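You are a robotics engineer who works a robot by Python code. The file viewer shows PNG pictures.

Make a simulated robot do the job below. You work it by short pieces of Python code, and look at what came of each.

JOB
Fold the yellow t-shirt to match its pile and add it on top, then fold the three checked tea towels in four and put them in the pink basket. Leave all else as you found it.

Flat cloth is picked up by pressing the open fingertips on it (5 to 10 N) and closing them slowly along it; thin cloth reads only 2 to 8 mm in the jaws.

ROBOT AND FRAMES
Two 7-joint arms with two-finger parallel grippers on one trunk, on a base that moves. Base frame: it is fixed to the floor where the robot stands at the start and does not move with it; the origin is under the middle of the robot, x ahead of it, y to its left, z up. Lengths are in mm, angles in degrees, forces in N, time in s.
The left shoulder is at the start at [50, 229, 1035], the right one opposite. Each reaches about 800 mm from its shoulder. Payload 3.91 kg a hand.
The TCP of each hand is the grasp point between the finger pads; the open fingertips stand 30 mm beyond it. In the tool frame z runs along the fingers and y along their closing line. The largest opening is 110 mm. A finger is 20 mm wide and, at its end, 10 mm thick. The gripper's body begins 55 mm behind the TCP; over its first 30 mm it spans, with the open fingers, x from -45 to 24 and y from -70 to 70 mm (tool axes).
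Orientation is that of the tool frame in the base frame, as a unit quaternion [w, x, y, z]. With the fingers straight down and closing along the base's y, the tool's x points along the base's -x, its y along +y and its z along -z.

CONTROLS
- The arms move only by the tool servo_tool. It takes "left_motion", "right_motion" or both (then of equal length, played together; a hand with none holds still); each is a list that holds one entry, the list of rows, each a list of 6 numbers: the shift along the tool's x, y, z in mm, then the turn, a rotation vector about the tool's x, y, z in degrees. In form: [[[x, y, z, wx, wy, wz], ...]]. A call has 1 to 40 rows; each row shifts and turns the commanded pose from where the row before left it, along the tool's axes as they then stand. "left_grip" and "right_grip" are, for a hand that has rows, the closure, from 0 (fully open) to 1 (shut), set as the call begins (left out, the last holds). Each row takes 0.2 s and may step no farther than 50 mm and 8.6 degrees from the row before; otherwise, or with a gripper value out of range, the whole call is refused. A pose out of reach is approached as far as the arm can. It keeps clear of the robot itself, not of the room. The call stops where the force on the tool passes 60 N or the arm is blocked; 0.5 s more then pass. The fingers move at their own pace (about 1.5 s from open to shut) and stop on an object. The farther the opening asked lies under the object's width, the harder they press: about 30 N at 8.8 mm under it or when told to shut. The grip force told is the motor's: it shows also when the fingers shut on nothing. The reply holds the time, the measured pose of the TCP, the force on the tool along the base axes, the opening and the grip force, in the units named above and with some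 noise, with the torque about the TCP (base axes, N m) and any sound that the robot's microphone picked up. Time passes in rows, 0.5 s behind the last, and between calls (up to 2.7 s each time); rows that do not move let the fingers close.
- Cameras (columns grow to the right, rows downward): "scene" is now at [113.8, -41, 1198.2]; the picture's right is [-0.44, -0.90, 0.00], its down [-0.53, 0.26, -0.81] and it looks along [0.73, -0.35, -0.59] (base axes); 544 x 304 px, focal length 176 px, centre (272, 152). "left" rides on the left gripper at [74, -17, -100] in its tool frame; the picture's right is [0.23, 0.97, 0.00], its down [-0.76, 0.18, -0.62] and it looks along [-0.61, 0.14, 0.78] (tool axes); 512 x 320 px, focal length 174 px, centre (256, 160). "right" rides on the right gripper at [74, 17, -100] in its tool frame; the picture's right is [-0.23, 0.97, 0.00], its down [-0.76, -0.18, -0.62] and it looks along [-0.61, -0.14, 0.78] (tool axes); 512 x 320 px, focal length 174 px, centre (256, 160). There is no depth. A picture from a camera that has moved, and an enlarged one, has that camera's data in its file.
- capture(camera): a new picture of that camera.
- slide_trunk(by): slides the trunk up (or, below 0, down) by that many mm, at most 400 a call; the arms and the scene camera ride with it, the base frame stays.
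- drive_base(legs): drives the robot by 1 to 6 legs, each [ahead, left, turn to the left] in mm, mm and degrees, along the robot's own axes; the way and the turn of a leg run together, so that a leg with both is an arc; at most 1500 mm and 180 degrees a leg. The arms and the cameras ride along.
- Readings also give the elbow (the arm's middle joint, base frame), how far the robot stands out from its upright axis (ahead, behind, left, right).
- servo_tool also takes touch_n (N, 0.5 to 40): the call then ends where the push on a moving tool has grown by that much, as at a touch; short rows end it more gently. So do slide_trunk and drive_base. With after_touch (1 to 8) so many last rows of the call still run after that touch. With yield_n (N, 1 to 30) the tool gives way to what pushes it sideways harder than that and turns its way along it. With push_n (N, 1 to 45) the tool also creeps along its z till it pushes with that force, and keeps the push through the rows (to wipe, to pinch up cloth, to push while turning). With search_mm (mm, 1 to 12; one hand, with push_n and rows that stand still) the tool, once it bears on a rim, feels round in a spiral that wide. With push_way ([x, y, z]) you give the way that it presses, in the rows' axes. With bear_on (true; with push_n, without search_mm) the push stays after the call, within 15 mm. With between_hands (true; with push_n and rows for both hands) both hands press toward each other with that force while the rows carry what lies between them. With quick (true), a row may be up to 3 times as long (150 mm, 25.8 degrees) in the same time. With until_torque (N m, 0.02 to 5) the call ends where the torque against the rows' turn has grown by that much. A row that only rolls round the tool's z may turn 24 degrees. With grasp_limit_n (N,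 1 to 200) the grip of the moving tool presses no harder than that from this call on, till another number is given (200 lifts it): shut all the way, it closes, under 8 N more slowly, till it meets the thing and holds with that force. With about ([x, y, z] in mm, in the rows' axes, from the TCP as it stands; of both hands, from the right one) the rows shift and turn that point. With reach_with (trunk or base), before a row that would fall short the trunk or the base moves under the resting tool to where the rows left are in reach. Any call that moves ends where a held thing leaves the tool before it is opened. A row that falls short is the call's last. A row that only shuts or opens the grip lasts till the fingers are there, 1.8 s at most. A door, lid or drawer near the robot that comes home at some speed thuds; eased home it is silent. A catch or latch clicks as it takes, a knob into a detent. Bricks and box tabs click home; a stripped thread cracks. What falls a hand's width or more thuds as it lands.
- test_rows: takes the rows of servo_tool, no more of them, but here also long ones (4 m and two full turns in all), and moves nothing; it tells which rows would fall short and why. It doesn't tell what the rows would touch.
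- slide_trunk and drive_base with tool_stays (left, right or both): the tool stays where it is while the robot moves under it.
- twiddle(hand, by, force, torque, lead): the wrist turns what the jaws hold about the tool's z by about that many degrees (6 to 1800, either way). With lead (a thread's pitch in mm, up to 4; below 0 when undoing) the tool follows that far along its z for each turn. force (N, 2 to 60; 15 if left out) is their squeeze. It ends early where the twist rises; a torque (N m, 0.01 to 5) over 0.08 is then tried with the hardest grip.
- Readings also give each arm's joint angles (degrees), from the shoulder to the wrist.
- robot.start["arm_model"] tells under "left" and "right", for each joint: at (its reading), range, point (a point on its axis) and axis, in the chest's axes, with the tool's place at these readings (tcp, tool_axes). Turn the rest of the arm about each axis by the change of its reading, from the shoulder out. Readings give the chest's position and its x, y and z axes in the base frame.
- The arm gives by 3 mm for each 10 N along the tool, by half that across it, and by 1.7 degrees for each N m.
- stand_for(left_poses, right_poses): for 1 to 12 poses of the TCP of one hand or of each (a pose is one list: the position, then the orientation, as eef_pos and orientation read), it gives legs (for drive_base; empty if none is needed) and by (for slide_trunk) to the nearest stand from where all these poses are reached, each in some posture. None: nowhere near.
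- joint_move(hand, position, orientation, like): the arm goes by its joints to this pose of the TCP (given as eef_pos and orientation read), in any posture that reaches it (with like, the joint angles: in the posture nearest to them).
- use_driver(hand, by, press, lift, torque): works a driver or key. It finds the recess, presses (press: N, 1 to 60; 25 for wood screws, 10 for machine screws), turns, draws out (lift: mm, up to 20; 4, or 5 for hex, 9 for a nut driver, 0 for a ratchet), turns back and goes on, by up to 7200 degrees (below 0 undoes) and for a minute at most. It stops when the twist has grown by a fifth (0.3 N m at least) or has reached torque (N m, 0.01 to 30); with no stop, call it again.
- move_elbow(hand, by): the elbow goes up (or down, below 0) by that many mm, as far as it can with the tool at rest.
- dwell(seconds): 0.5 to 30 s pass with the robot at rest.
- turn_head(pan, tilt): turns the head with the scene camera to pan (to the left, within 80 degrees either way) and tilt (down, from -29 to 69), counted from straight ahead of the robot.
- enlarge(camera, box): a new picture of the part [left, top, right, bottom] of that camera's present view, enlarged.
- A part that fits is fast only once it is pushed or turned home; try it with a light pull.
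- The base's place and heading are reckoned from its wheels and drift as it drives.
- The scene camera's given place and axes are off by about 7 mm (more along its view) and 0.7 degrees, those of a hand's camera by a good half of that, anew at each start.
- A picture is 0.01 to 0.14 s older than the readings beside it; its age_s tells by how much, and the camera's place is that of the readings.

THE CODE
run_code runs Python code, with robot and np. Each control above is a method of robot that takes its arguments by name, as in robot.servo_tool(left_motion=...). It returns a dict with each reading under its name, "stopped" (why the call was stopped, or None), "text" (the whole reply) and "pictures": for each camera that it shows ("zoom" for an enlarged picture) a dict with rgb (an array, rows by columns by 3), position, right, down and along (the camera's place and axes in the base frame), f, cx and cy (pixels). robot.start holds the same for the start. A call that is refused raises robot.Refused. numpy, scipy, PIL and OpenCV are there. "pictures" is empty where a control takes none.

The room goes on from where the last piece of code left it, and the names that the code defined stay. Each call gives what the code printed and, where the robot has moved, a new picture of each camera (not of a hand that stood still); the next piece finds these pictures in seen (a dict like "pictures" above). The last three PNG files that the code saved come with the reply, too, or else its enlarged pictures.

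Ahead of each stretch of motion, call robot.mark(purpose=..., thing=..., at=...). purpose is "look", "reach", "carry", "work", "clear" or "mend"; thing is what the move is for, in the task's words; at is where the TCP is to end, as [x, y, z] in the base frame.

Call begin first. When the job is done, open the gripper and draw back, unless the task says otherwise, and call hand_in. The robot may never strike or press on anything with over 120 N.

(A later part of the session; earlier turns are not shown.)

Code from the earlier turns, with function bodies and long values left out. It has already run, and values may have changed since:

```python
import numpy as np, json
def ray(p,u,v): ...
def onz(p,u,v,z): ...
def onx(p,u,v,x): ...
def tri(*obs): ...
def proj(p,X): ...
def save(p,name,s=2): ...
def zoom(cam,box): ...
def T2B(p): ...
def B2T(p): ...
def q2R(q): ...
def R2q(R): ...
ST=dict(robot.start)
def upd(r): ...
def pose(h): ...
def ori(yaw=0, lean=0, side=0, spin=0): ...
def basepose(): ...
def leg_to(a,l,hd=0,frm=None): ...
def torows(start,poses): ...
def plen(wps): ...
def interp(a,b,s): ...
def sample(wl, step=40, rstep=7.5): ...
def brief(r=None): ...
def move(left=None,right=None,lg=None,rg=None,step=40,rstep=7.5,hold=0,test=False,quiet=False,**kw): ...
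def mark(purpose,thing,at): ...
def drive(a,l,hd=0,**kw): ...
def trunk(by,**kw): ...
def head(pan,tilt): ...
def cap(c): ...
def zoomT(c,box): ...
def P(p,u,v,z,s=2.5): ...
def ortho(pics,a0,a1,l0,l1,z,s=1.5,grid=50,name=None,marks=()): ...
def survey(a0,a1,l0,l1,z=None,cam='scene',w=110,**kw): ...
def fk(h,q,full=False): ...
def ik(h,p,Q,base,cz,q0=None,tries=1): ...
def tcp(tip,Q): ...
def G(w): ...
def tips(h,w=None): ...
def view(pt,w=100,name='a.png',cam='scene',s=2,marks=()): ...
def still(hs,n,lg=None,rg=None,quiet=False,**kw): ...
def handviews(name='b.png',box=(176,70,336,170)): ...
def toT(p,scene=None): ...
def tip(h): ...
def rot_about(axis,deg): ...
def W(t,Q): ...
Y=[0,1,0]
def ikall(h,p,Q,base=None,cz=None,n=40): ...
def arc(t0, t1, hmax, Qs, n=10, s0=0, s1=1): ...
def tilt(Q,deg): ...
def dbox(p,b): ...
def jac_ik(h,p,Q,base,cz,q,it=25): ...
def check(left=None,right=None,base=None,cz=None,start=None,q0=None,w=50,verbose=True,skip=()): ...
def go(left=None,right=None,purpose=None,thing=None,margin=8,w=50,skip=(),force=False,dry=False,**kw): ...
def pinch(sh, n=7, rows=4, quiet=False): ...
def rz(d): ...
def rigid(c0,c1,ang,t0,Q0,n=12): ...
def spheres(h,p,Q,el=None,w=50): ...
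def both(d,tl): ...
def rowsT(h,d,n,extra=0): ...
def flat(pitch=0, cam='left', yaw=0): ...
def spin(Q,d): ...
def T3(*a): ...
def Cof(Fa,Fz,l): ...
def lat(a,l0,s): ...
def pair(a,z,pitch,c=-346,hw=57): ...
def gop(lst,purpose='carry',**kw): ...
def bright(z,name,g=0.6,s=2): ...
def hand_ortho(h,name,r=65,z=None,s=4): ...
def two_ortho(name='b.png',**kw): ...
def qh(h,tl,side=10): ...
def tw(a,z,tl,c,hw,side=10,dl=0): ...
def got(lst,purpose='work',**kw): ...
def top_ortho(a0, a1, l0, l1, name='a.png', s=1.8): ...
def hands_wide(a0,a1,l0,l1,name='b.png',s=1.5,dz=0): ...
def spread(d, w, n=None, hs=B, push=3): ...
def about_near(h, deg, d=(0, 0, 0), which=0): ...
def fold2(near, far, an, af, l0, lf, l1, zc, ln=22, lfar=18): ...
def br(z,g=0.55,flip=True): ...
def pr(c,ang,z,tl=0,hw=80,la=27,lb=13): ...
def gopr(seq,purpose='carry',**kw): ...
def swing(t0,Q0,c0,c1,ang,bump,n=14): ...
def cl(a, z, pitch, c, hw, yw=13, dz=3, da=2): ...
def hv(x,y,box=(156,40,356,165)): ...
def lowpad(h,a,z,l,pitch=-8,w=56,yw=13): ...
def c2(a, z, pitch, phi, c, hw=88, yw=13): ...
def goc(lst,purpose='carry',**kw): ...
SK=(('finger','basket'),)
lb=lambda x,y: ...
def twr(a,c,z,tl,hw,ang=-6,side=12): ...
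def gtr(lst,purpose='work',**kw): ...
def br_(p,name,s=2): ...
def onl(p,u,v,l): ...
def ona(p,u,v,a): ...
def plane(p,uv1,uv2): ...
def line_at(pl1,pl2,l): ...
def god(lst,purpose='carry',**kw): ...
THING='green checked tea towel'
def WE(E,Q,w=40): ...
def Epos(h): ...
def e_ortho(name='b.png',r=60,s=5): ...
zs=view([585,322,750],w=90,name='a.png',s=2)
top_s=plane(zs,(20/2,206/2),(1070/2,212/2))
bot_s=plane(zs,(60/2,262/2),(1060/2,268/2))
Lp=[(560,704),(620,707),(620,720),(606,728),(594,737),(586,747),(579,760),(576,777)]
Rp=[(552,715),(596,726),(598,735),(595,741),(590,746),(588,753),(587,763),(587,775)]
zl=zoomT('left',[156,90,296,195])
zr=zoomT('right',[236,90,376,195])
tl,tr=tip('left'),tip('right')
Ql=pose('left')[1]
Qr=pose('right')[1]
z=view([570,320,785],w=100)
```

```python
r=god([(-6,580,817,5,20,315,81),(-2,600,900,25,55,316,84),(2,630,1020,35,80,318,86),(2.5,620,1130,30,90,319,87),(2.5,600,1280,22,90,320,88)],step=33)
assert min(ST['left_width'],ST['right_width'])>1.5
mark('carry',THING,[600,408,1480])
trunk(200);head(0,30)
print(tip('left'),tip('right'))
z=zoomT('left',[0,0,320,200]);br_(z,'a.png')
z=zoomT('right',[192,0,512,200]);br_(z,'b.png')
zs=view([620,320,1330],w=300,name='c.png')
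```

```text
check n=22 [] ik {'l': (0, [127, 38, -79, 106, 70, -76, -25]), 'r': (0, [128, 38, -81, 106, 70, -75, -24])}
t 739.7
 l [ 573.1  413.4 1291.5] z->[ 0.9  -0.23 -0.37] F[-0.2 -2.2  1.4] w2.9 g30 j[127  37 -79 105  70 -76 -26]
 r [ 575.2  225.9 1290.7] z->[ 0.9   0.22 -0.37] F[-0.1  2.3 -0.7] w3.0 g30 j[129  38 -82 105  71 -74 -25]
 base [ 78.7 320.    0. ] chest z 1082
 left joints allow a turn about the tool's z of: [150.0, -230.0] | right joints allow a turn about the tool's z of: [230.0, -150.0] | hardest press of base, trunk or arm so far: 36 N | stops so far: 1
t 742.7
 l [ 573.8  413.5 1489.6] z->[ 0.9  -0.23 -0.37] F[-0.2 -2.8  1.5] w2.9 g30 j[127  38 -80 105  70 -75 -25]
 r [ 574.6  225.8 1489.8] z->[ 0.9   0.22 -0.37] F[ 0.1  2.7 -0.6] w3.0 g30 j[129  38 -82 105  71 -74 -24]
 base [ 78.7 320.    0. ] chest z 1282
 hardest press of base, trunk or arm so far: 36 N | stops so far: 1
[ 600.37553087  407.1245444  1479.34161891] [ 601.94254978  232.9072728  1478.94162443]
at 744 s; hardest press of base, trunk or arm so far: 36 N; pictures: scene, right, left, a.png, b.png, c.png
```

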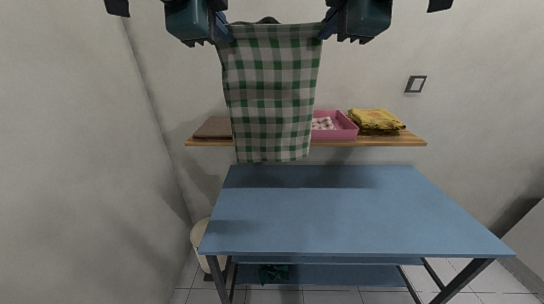

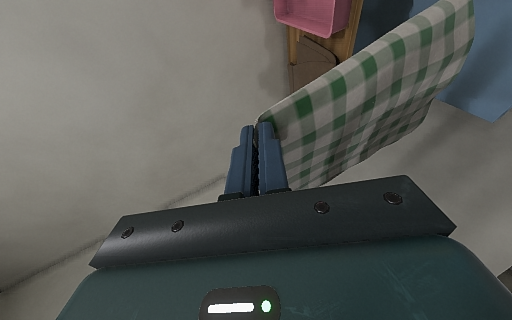

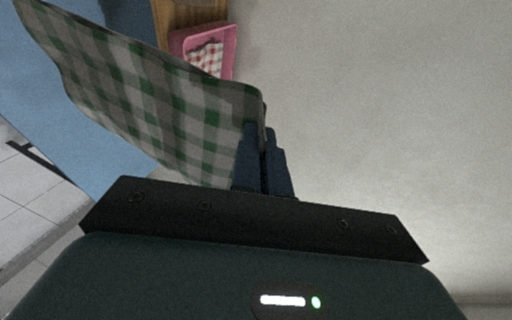

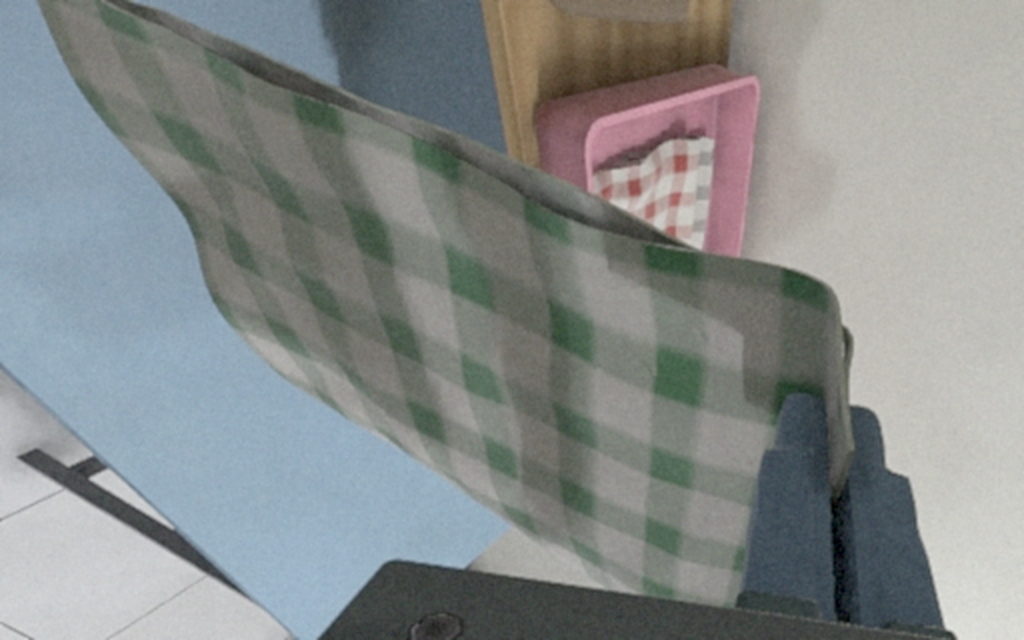

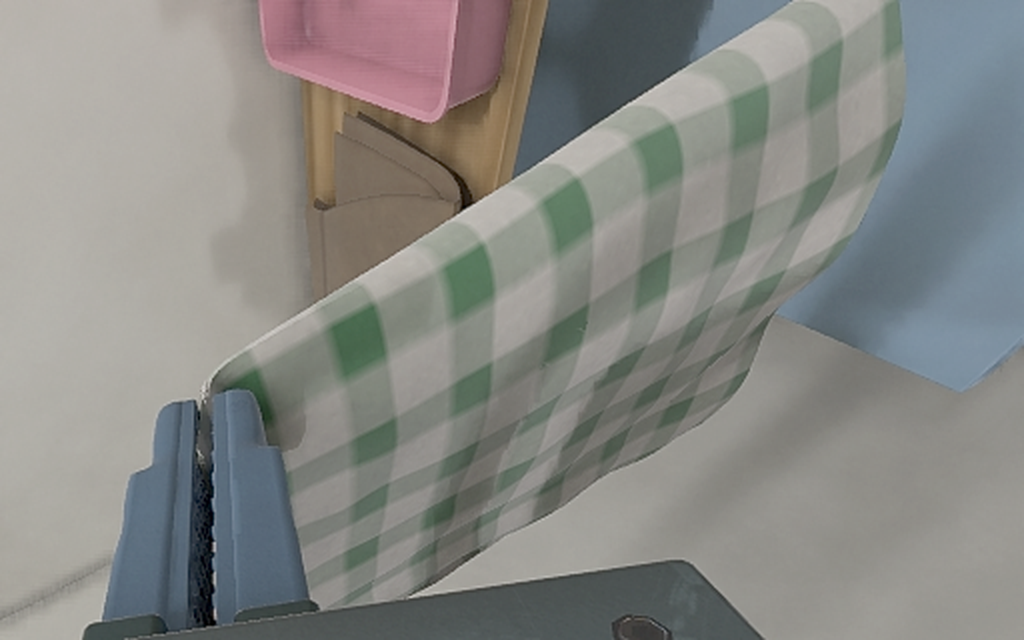

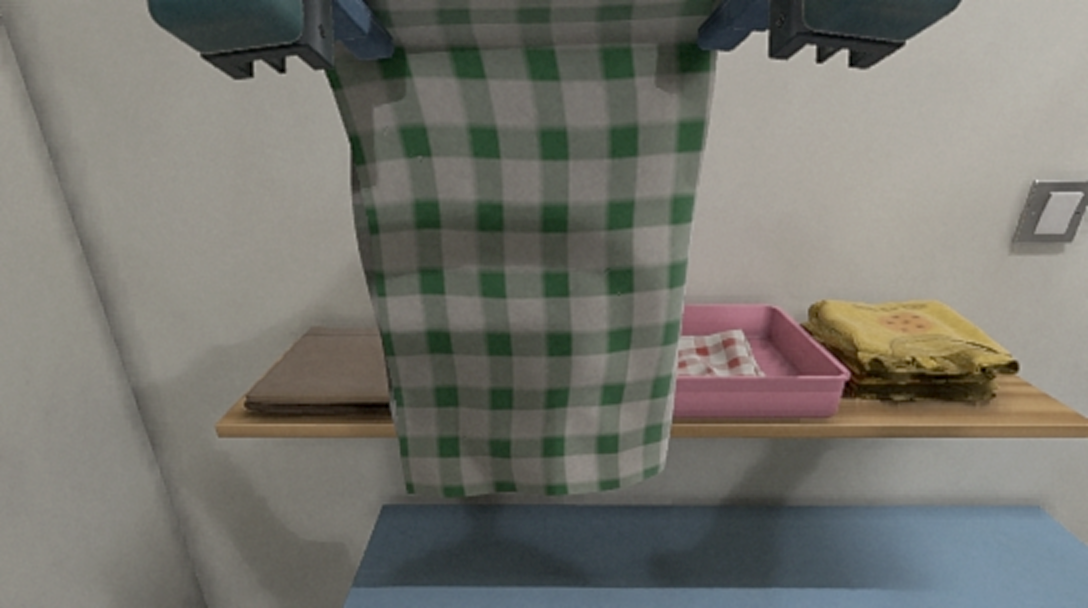

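```python
mark('carry',THING,[835,225,1480])
drive(312,142)
print(tip('left'),tip('right'))
z=view([900,140,1170],w=150,name='a.png')
```

```text
t 746.4
 l [ 809.1  233.8 1490.6] z->[ 0.9  -0.23 -0.37] F[-0.4 -2.7  1.4] w2.9 g30 j[127  38 -80 105  70 -75 -26]
 r [ 811.3   46.2 1490.2] z->[ 0.9   0.23 -0.37] F[ 0.1  2.7 -0.5] w3.0 g30 j[129  38 -82 105  71 -74 -25]
 base [309.3 134.3   0.6] chest z 1282
 hardest press of base, trunk or arm so far: 36 N | stops so far: 1
[ 836.07262509  227.02500755 1479.47241033] [ 838.32500488   53.03005324 1479.0772172 ]
at 746 s; hardest press of base, trunk or arm so far: 36 N; pictures: scene, right, left, a.png
```

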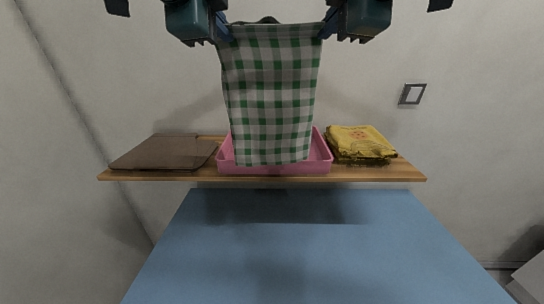

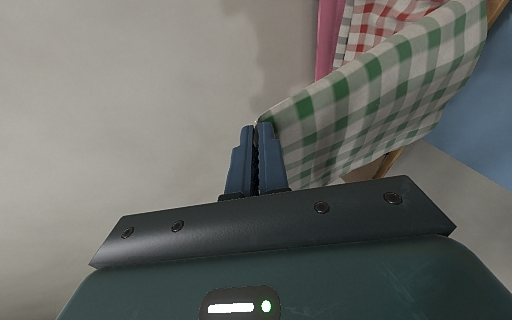

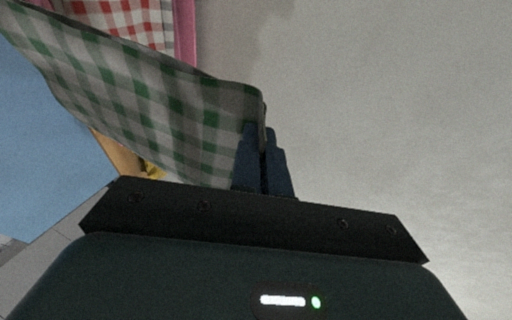

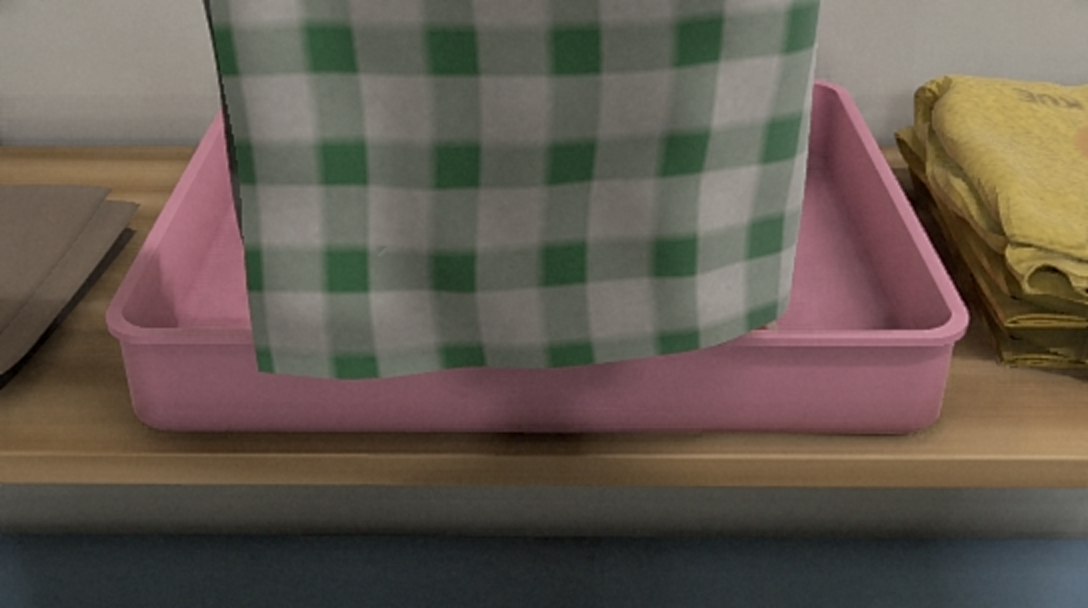

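```python
rim=[onz(z,u/2,v/2,1166).round() for u,v in[(106,320),(200,332),(900,335),(968,320)]];print(rim)
off=(rim[0][1]+rim[3][1])/2-143.5;print(off)
c=140+off
r=god([(2.5,838,1424,24,90,c,85.5)],'work',step=25,skip=SK,quiet=True)
mark('work',THING,[910,c+86,1425])
drive(385,c)
print(tip('left'),tip('right'))
r=god([(2.5,975,1388,31,90,c,85.5),(2.5,1030,1350,36,90,c,85.5)],'work',step=20,skip=SK)
z=view([980,150,1180],w=200,name='a.png')
zl_=zoomT('left',[0,0,320,200]);br_(zl_,'b.png')
zr_=zoomT('right',[192,0,512,200]);br_(zr_,'c.png')
```

```text
[array([ 894.,  327., 1166.]), array([ 884.,  284., 1166.]), array([ 884.,   -8., 1166.]), array([ 896.,  -39., 1166.])]
0.5
 check n=3 [] ik {'l': (0, [123, 40, -83, 111, 66, -73, -20]), 'r': (0, [125, 40, -85, 112, 66, -73, -18])}
t 751.3
 l [ 888.4  233.8 1435.4] z->[ 0.89 -0.23 -0.4 ] F[-0.2 -0.3  1.3] w2.9 g30 j[122  40 -82 112  66 -74 -20]
 r [ 886.5   49.2 1435.6] z->[ 0.89  0.22 -0.4 ] F[-0.1  0.2 -0.2] w3.0 g30 j[124  40 -84 112  66 -73 -19]
 base [386.  143.   -0.3] chest z 1282
 hardest press of base, trunk or arm so far: 36 N | stops so far: 1
[ 914.98223959  226.736199   1423.47041387] [ 913.25100625   55.7508079  1423.70519814]
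 check n=6 [] ik {'l': (0, [112, 31, -86, 86, 71, -65, -34]), 'r': (0, [114, 31, -88, 86, 72, -64, -35])}
t 753.4
 l [1005.4  232.5 1367.5] z->[ 0.79 -0.22 -0.57] F[-0.9 -0.1  1.3] w2.9 g30 j[112  31 -86  87  70 -65 -34]
 r [1005.6   48.  1367.9] z->[ 0.79  0.22 -0.57] F[-0.2  0.4 -0.5] w3.0 g30 j[114  31 -89  87  72 -64 -34]
 base [386.3 143.   -0.3] chest z 1282
 left joints allow a turn about the tool's z of: [140.0, -260.0] | right joints allow a turn about the tool's z of: [260.0, -140.0] | hardest press of base, trunk or arm so far: 36 N | stops so far: 1
at 754 s; hardest press of base, trunk or arm so far: 36 N; pictures: scene, right, left, a.png, b.png, c.png
```

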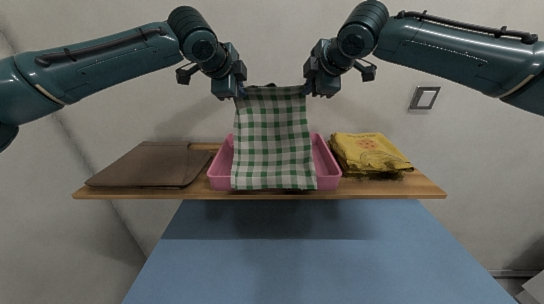

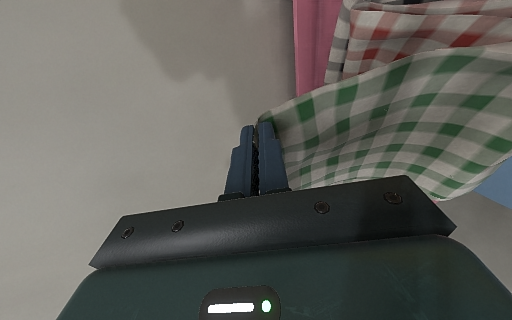

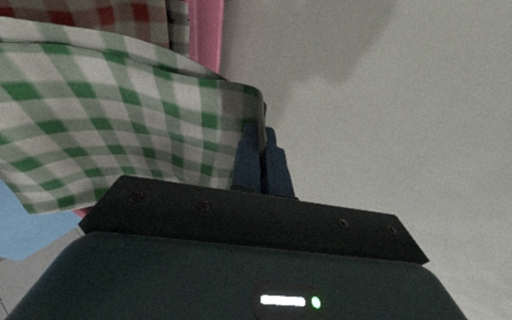

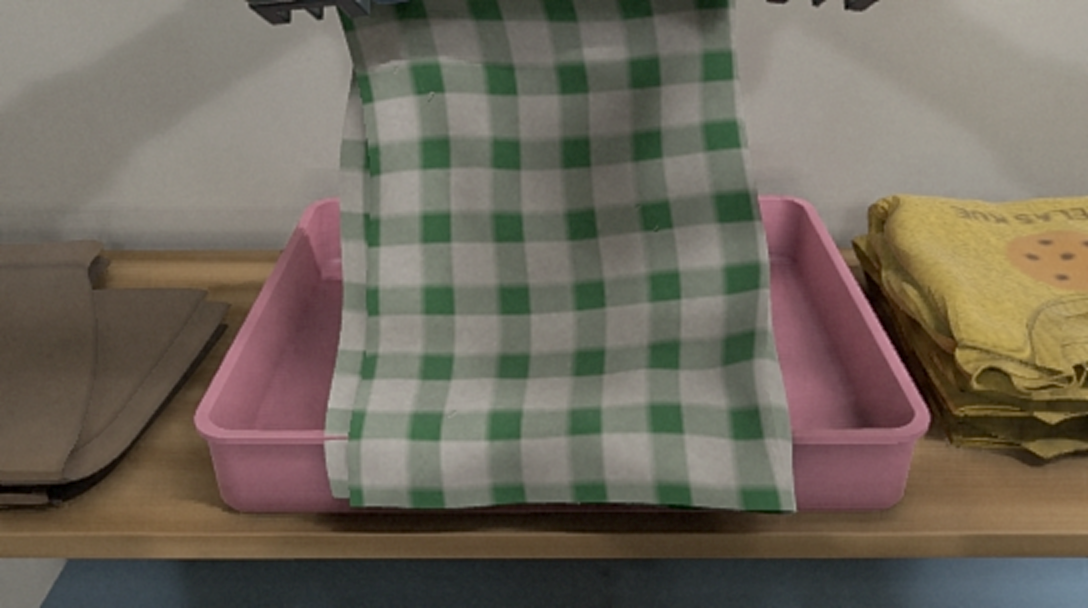

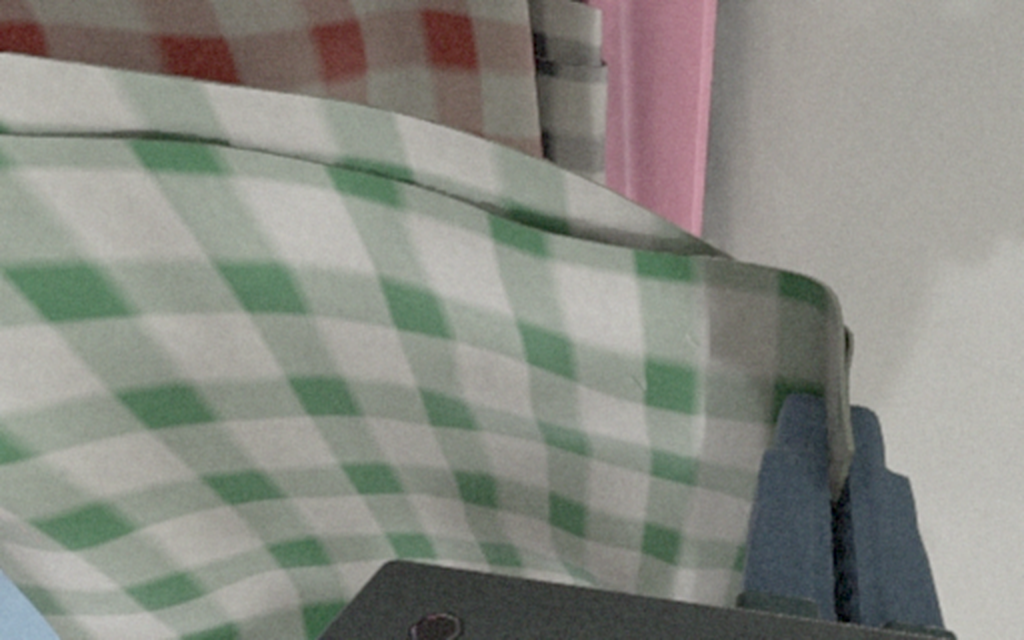

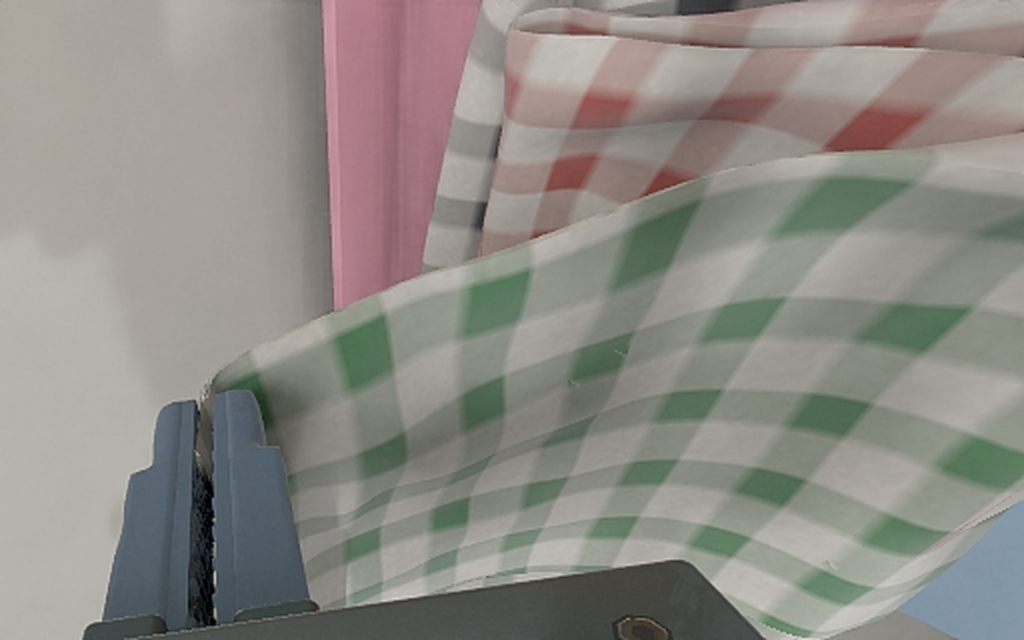

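```python
r=god([(2.5,1080,1334,39,90,c,85.5),(2.5,1116,1322,42,90,c,85.5)],'work',step=14,skip=SK)
z=view([980,150,1180],w=200,name='a.png')
S_,L_,R_=cap('scene'),cap('left'),cap('right')
save(np.asarray(R_['rgb']).astype(np.uint8)[60:260,300:],'c.png',4);br_({'rgb':np.asarray(L_['rgb'])[60:260,:200]},'b.png',4)
```

```text
check n=4 [] ik {'l': (0, [107, 17, -86, 55, 79, -62, -54]), 'r': (0, [108, 17, -88, 55, 81, -60, -54])}
t 755.7
 l [1093.9  232.4 1341. ] z->[ 0.73 -0.23 -0.65] F[-0.6  0.   1.3] w2.9 g30 j[107  18 -84  56  78 -62 -54]
 r [1094.1   48.5 1340.2] z->[ 0.72  0.23 -0.65] F[-0.3  0.2 -0.1] w3.0 g30 j[107  17 -86  55  80 -61 -54]
 base [386.4 143.1  -0.3] chest z 1282
 left joints allow a turn about the tool's z of: [110.0, -230.0] | right joints allow a turn about the tool's z of: [230.0, -110.0] | hardest press of base, trunk or arm so far: 36 N | stops so far: 1
at 756 s; hardest press of base, trunk or arm so far: 36 N; pictures: scene, right, left, a.png, c.png, b.png
```

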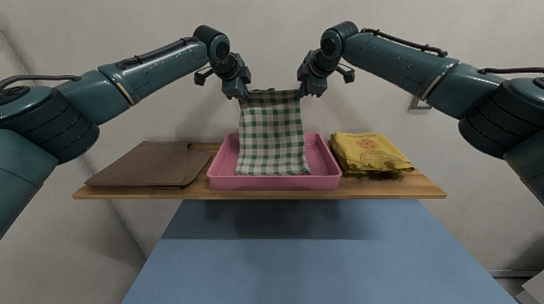

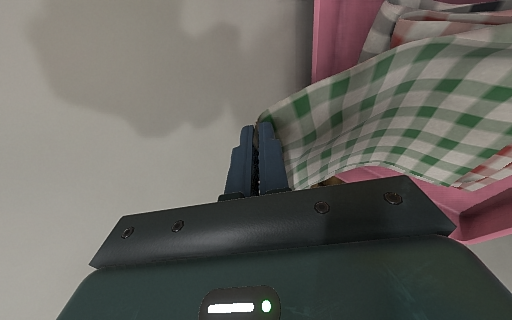

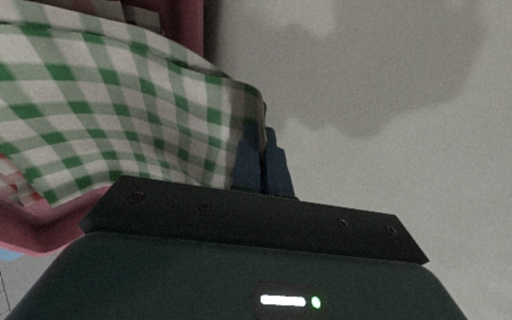

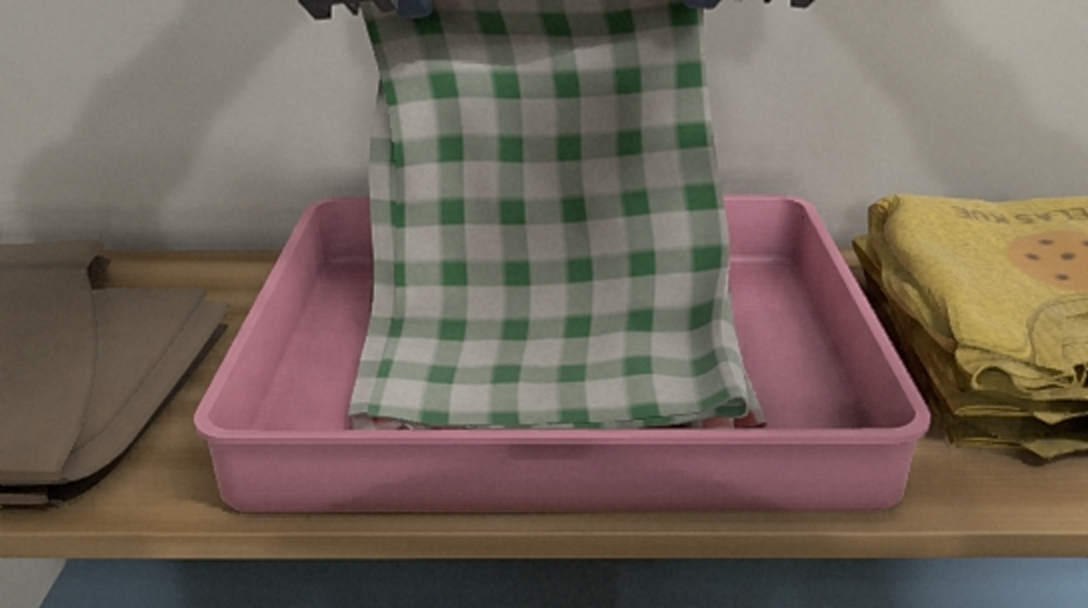

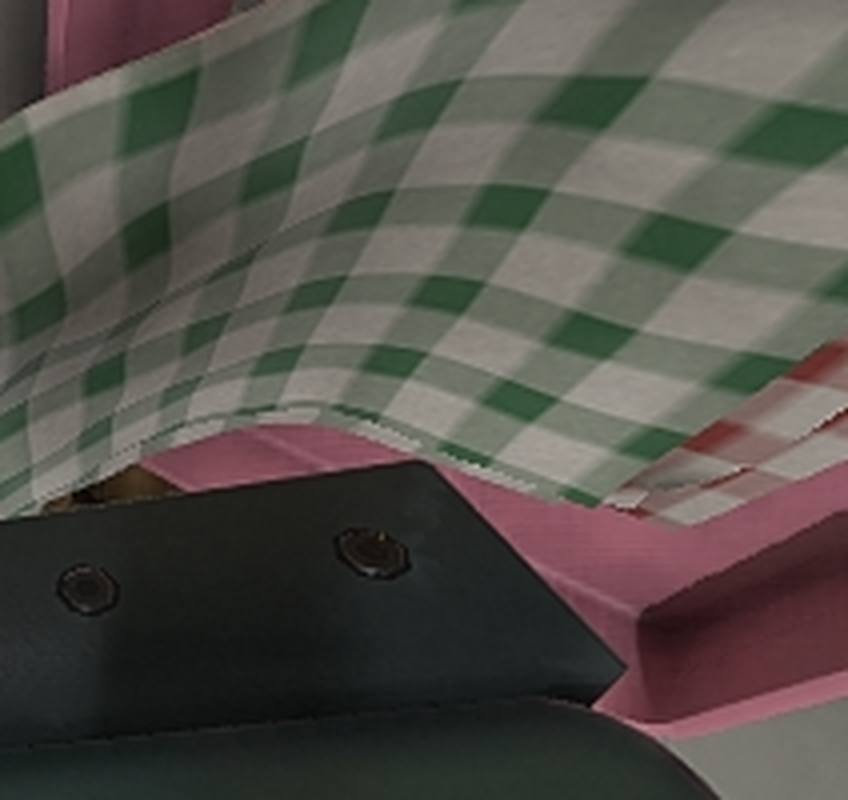

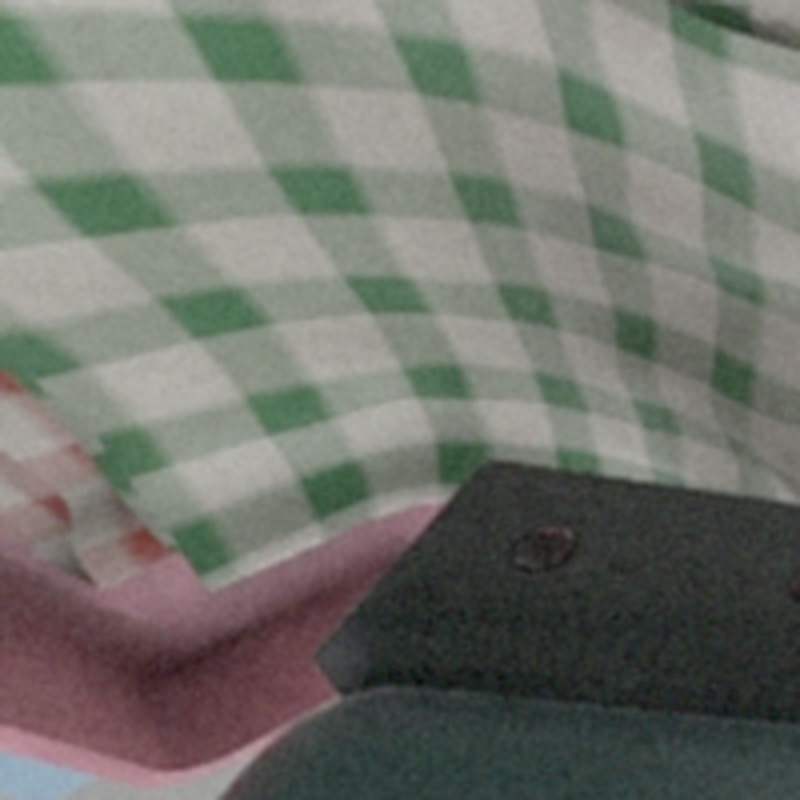

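```python
print('BL',tri((z,351/2,415/2),(R_,300+603/4,60+505/4)))
print('BR',tri((z,748/2,405/2),(L_,208/4,60+590/4)))
print('mid',onz(z,560/2,425/2,1135).round())
print('red L corner',onz(R_,300+693/4,60+525/4,1117).round(),'red R top corner',onz(L_,98/4,60+588/4,1130).round())
print(tip('left'),tip('right'))
```

```text
BL (array([ 946.9278053 ,  256.79664639, 1123.47839955]), [7.730401440215371, 7.730401440215511])
BR (array([ 928.84063155,   41.29535684, 1153.32819482]), [3.2582502737257255, 3.2582502737255297])
mid [ 932.  144. 1135.]
red L corner [ 923.  245. 1117.] red R top corner [ 904.   33. 1130.]
[1115.70862287  225.58795049 1321.55418062] [1115.80067773   55.22182369 1320.66577205]
at 756 s; hardest press of base, trunk or arm so far: 36 N; pictures: none, as the robot has not moved
```

```python
r=god([(2.5,1108,1292,45,90,c,85.5),(2.5,1092,1268,48,85,c,85.5),(2.5,1051,1227,60,50,c,85.5),(2.5,1008,1187,72,25,c,85.5),(2.5,988,1169,80,10,c,85.5)],'work',step=16,skip=SK)
print(tip('left'),tip('right'))
z=view([1000,150,1150],w=160,name='a.png')
handviews(box=(106,20,406,207))
```

```text
check n=8 [] ik {'l': (0, [98, 22, -85, 66, 96, -84, -46]), 'r': (0, [99, 23, -87, 67, 98, -83, -46])}
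t 759.1
 l [ 984.6  233.8 1200.9] z->[ 0.16 -0.22 -0.96] F[-0.4 -0.5  1. ] w2.9 g30 j[ 99  22 -86  65  97 -84 -46]
 r [ 980.1   48.8 1197.4] z->[ 0.16  0.23 -0.96] F[-0.3  0.5  0. ] w3.0 g30 j[100  23 -88  67  99 -83 -46]
 base [386.4 143.1  -0.3] chest z 1282
 left joints allow a turn about the tool's z of: [120.0, -220.0] | right joints allow a turn about the tool's z of: [220.0, -120.0] | hardest press of base, trunk or arm so far: 36 N | stops so far: 1
[ 989.32534864  227.12045131 1172.03511747] [ 984.95654811   55.73515576 1168.61097656]
at 759 s; hardest press of base, trunk or arm so far: 36 N; pictures: scene, right, left, a.png, b.png
```

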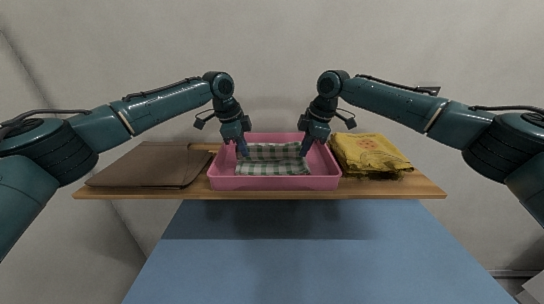

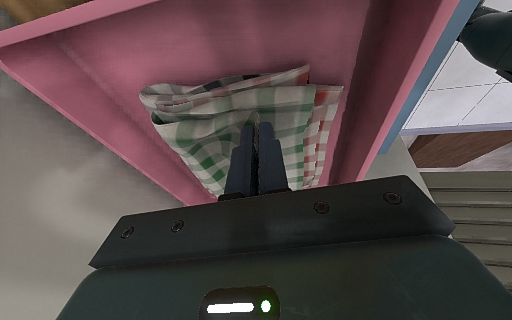

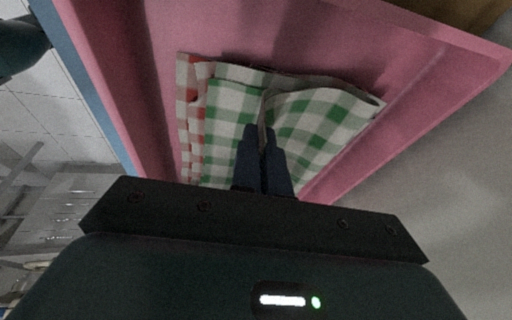

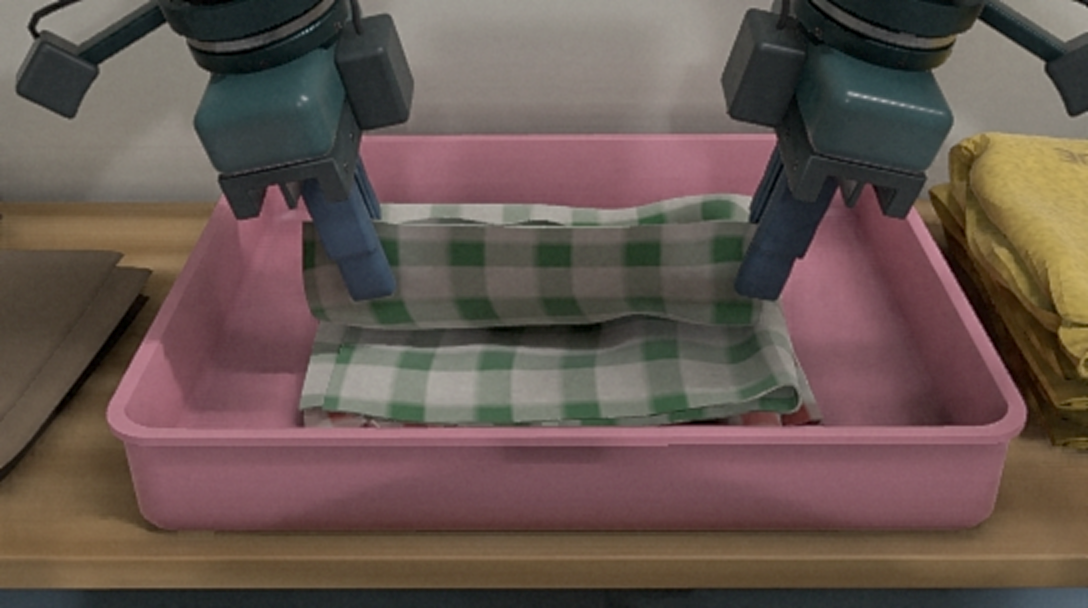

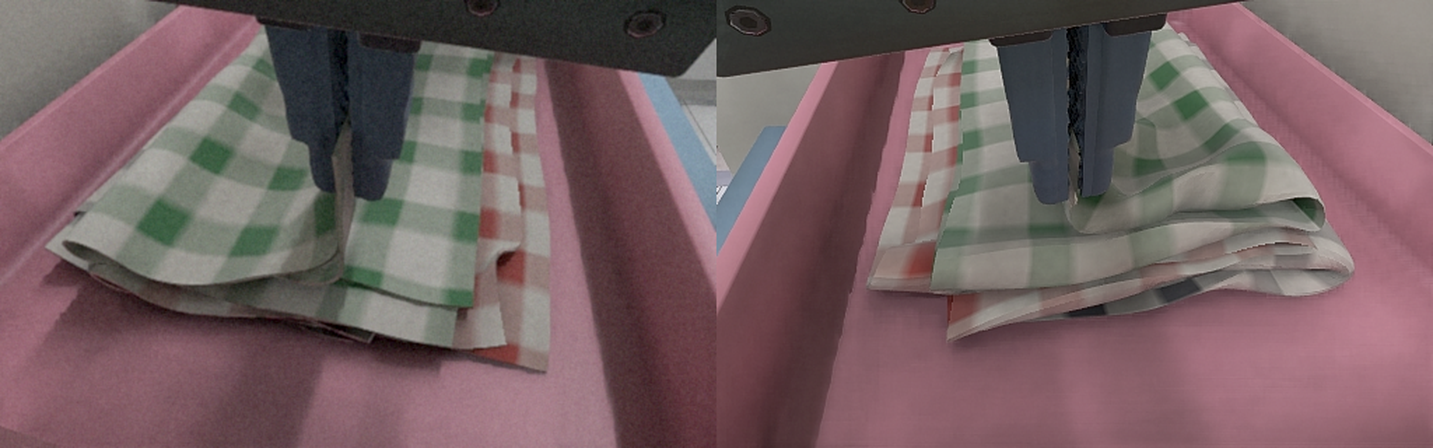

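```python
S_,L_,R_=cap('scene'),cap('left'),cap('right');bx=(106,20,406,207)
print('L hem',tri((z,325/2,412/2),(L_,*hv(473,306,bx))),tri((z,300/2,410/2),(L_,*hv(450,347,bx))))
print('R hem',tri((z,800/2,400/2),(R_,*hv(931-717,290,bx))))
print('L sag',onl(L_,*hv(338,270,bx),254).round(),onl(L_,*hv(250,284,bx),254).round(),'L top corner',onl(L_,*hv(340,165,bx),254).round(),'L fold',onl(L_,*hv(62,243,bx),252).round())
print('R sag',onl(R_,*hv(1080-717,230,bx),44).round(),'R top corner',onl(R_,*hv(1078-717,140,bx),44).round(),'R fold',onl(R_,*hv(1326-717,215,bx),42).round())
```

```text
L hem (array([ 946.16609185,  249.05518177, 1131.39006954]), [2.6943136810315527, 2.69431368103168]) (array([ 953.46017845,  262.17479485, 1126.80254791]), [2.5388032225784127, 2.538803222578486])
R hem (array([ 934.64398481,   38.53399821, 1141.89438477]), [2.9318486287120904, 2.931848628712138])
L sag [ 992.  254. 1155.] [1031.  254. 1136.] L top corner [ 985.  254. 1205.] L fold [1120.  252. 1141.]
R sag [ 985.   44. 1153.] R top corner [ 979.   44. 1196.] R fold [1097.   42. 1145.]
at 759 s; hardest press of base, trunk or arm so far: 36 N; pictures: none, as the robot has not moved
```

```python
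QL=rot_about(Y,86)@flat(0,'left',-13);QR=rot_about(Y,86)@flat(0,'right',13)
r=go([W([966,227,1166],QL)],[W([965,56,1164],QR)],'clear',w=26,step=5,skip=SK,lg=G(54),rg=G(46),hold=1,quiet=True)
r=go([W([958,231,1200],QL),W([945,255,1255],QL)],[W([958,52,1198],QR),W([945,35,1255],QR)],'clear',w=26,step=25,skip=SK)
z=view([1000,150,1150],w=160,name='a.png')
handviews(box=(106,20,406,207))
```

```text
check n=1 [] ik {'l': (0, [98, 23, -86, 67, 100, -88, -45]), 'r': (0, [99, 22, -87, 67, 102, -87, -46])}
 check n=4 [] ik {'l': (0, [106, 26, -82, 67, 105, -98, -45]), 'r': (0, [107, 24, -84, 66, 106, -96, -45])}
t 762.4
 l [ 942.2  260.6 1283.6] z->[ 0.06 -0.22 -0.97] F[-0.6 -0.3  0.9] w53.7 g0 j[106  26 -82  67 105 -97 -45]
 r [ 943.3   28.  1283.8] z->[ 0.07  0.22 -0.97] F[-0.1  0.2 -0.2] w45.9 g0 j[108  24 -85  66 107 -96 -45]
 base [386.4 143.1  -0.3] chest z 1283
 left joints allow a turn about the tool's z of: [120.0, -220.0] | right joints allow a turn about the tool's z of: [220.0, -120.0] | hardest press of base, trunk or arm so far: 36 N | stops so far: 1
at 762 s; hardest press of base, trunk or arm so far: 36 N; pictures: scene, right, left, a.png, b.png
```

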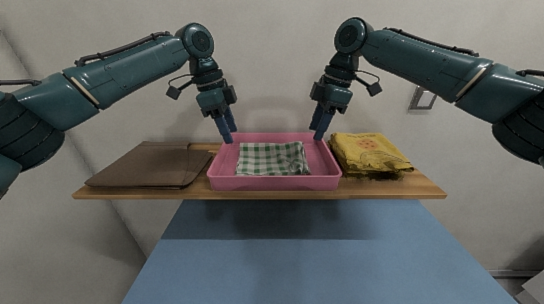

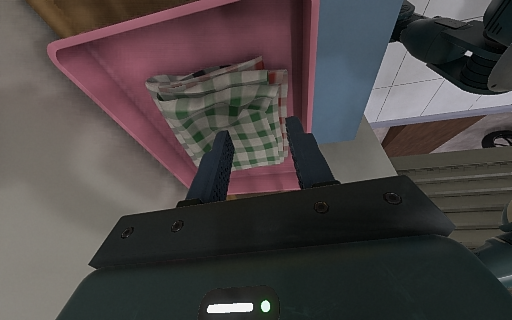

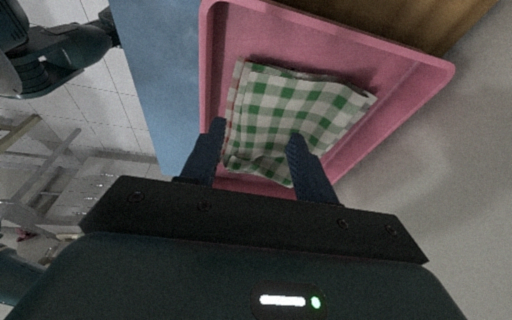

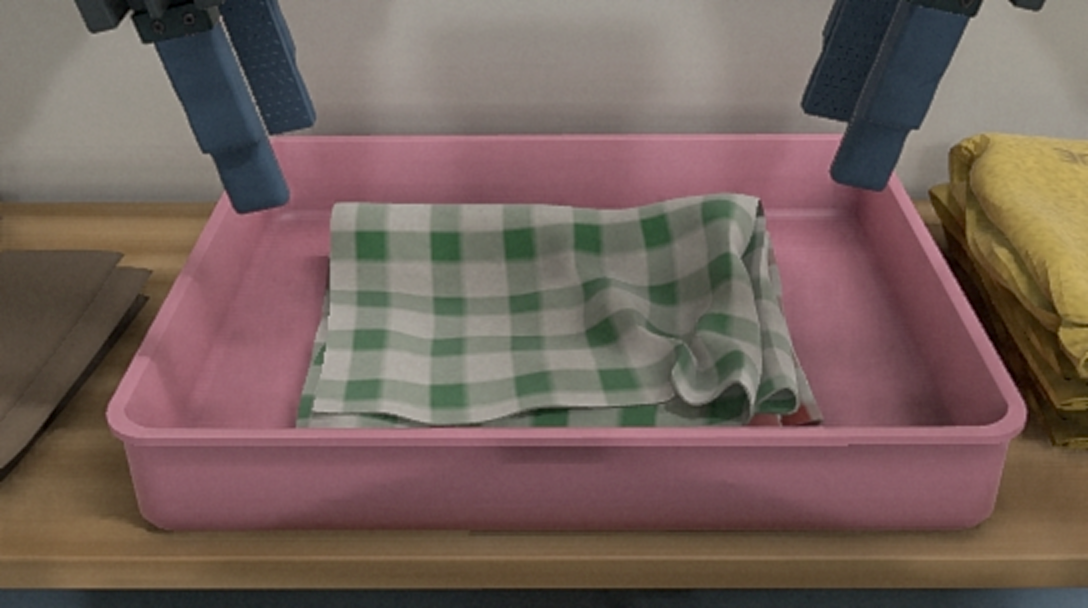

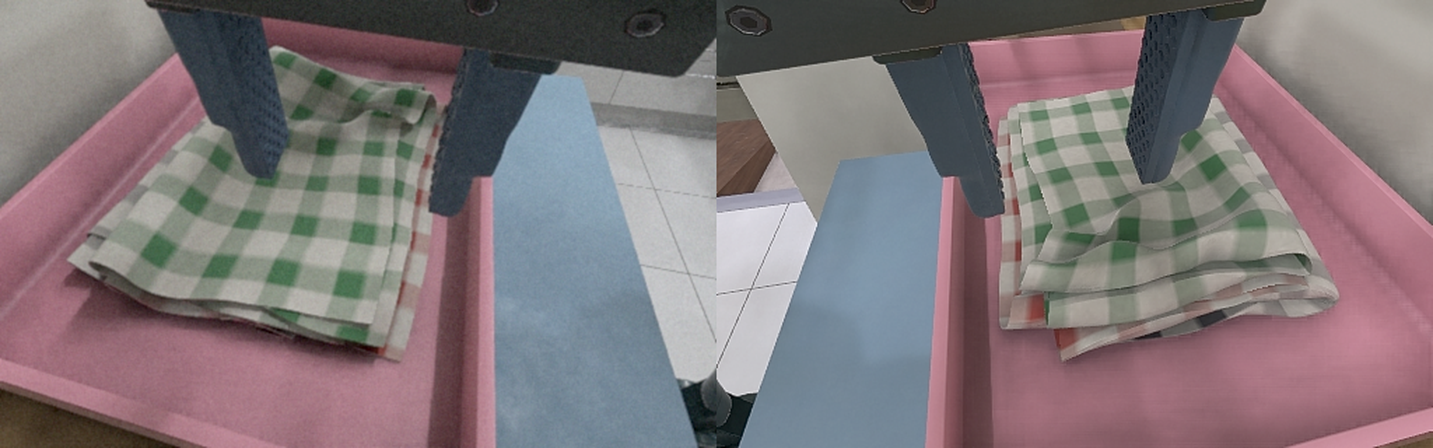

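```python
zs=view([970,70,1155],w=60,name='a.png')
zr_=zoomT('right',[190,45,310,135]);br_({'rgb':np.asarray(zr_['rgb'])[::-1,::-1]},'b.png')
zl_=zoomT('left',[205,125,295,190]);br_({'rgb':np.asarray(zl_['rgb'])[::-1,::-1]},'c.png')
```

```text
at 762 s; hardest press of base, trunk or arm so far: 36 N; pictures: a.png, b.png, c.png
```

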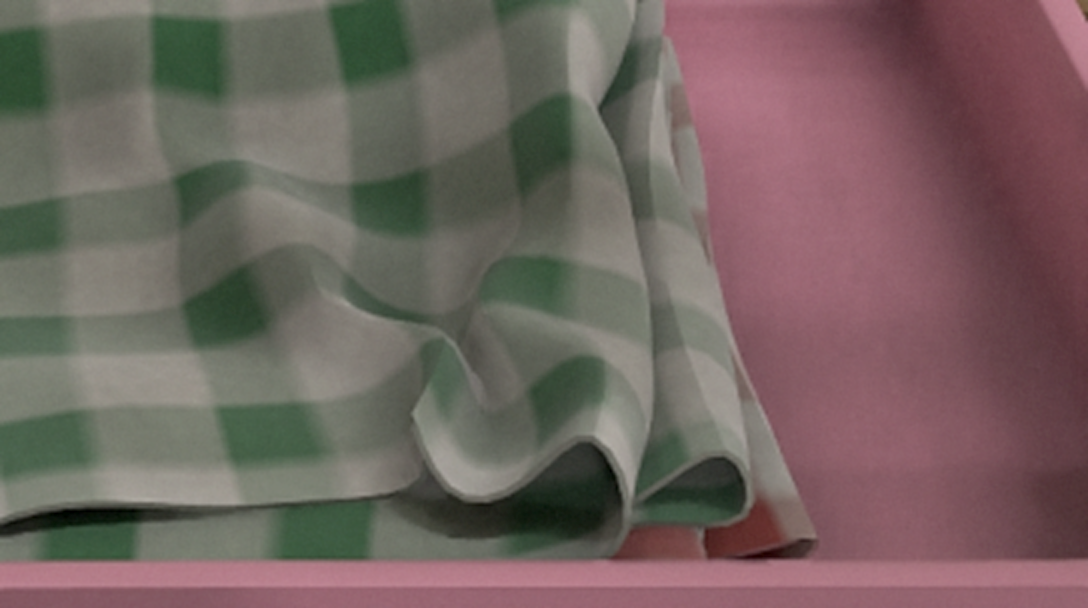

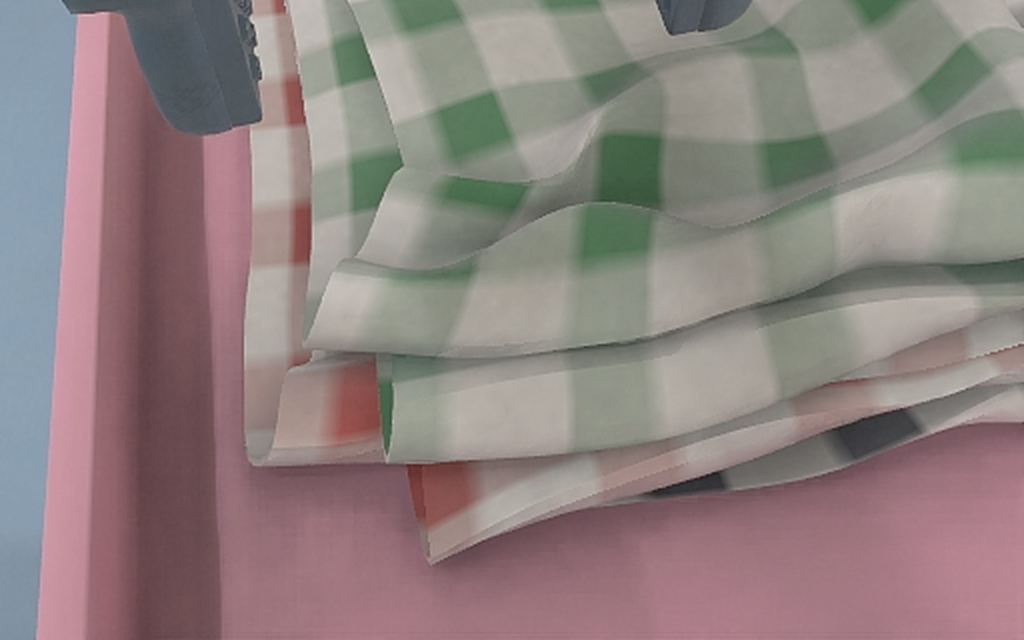

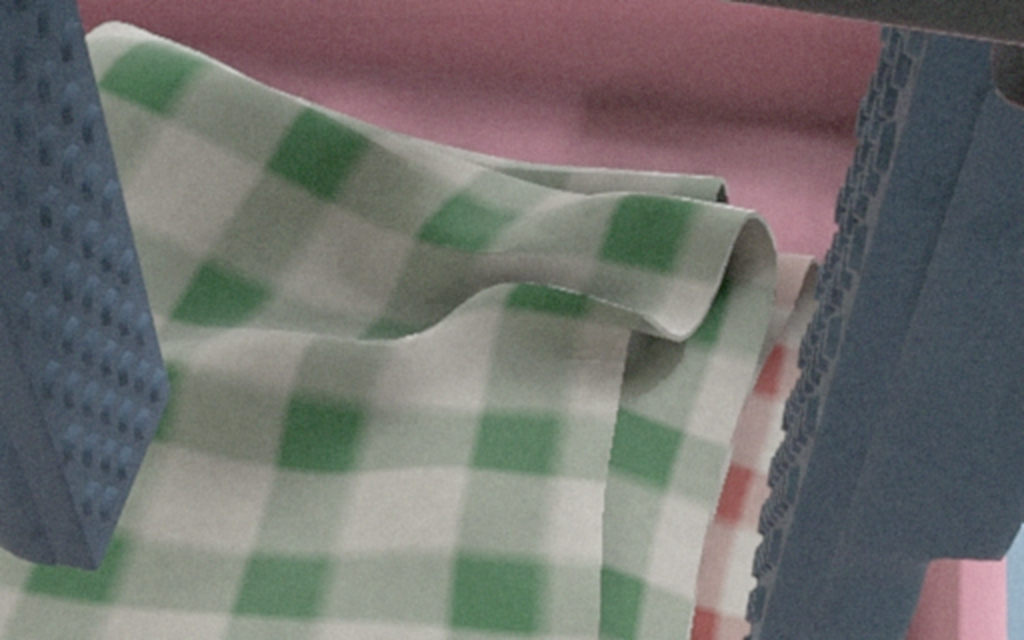

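```python
H,Wd=zr_['rgb'].shape[:2]
fr=lambda x,y:(zr_,Wd-x/2,H-y/2)
print('pucker',tri((zs,415/2,412/2),fr(403,168)))
print('seam top loop',tri((zs,590/2,438/2),fr(345,260)))
print('seam top low',tri((zs,622/2,545/2),fr(305,345)))
print('seam bottom',tri((zs,748/2,500/2),fr(386,460)))
print('red bottom corner',tri((zs,816/2,543/2),fr(430,562)))
print('flat edge',tri((zs,250/2,503/2),fr(365,30)))
```

```text
pucker (array([ 946.5744794 ,   94.06670377, 1148.77159781]), [2.5000614084240413, 2.5000614084238455])
seam top loop (array([ 930.49181502,   68.73897972, 1156.30542401]), [1.042466267714357, 1.0424662677144134])
seam top low (array([ 921.61904024,   62.95530861, 1141.0598625 ]), [1.8672694087912822, 1.867269408791298])
seam bottom (array([ 933.64768567,   39.7231632 , 1140.37137994]), [2.832996193328744, 2.8329961933287953])
red bottom corner (array([ 938.89982537,   26.26522379, 1127.79436382]), [2.653946556069495, 2.653946556069518])
flat edge (array([ 940.12181294,  127.56166516, 1143.92277291]), [6.834683826961652, 6.834683826961775])
at 762 s; hardest press of base, trunk or arm so far: 36 N; pictures: none, as the robot has not moved
```

```python
e=[tw(860,1285,-8,143,150),tw(745,1280,-18,143,200)]
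r=go([x[0] for x in e],[x[1] for x in e],'clear',w=55,lg=0,rg=0,hold=3)
z=view([1030,60,1150],w=240,name='a.png')
z2=view([1030,-160,1170],w=90,name='b.png')
p=cap('scene');save(p,'c.png',2)
```

```text
check n=10 [] ik {'l': (0, [116, 62, -73, 125, 111, -98, -22]), 'r': (0, [118, 62, -77, 126, 111, -96, -23])}
t 764.6
 l [ 735.2  348.4 1310.1] z->[ 0.31 -0.18 -0.93] F[-0.8  0.1  1.1] w110.0 g0 j[116  62 -73 125 111 -98 -22]
 r [ 734.6  -61.  1305.6] z->[ 0.31  0.17 -0.94] F[-0.5  0.2 -0.1] w110.0 g0 j[118  62 -77 126 111 -96 -23]
 base [386.3 143.   -0.3] chest z 1282
 left joints allow a turn about the tool's z of: [150.0, -200.0] | right joints allow a turn about the tool's z of: [200.0, -150.0] | hardest press of base, trunk or arm so far: 36 N | stops so far: 1
at 765 s; hardest press of base, trunk or arm so far: 36 N; pictures: scene, right, left, a.png, b.png, c.png
```

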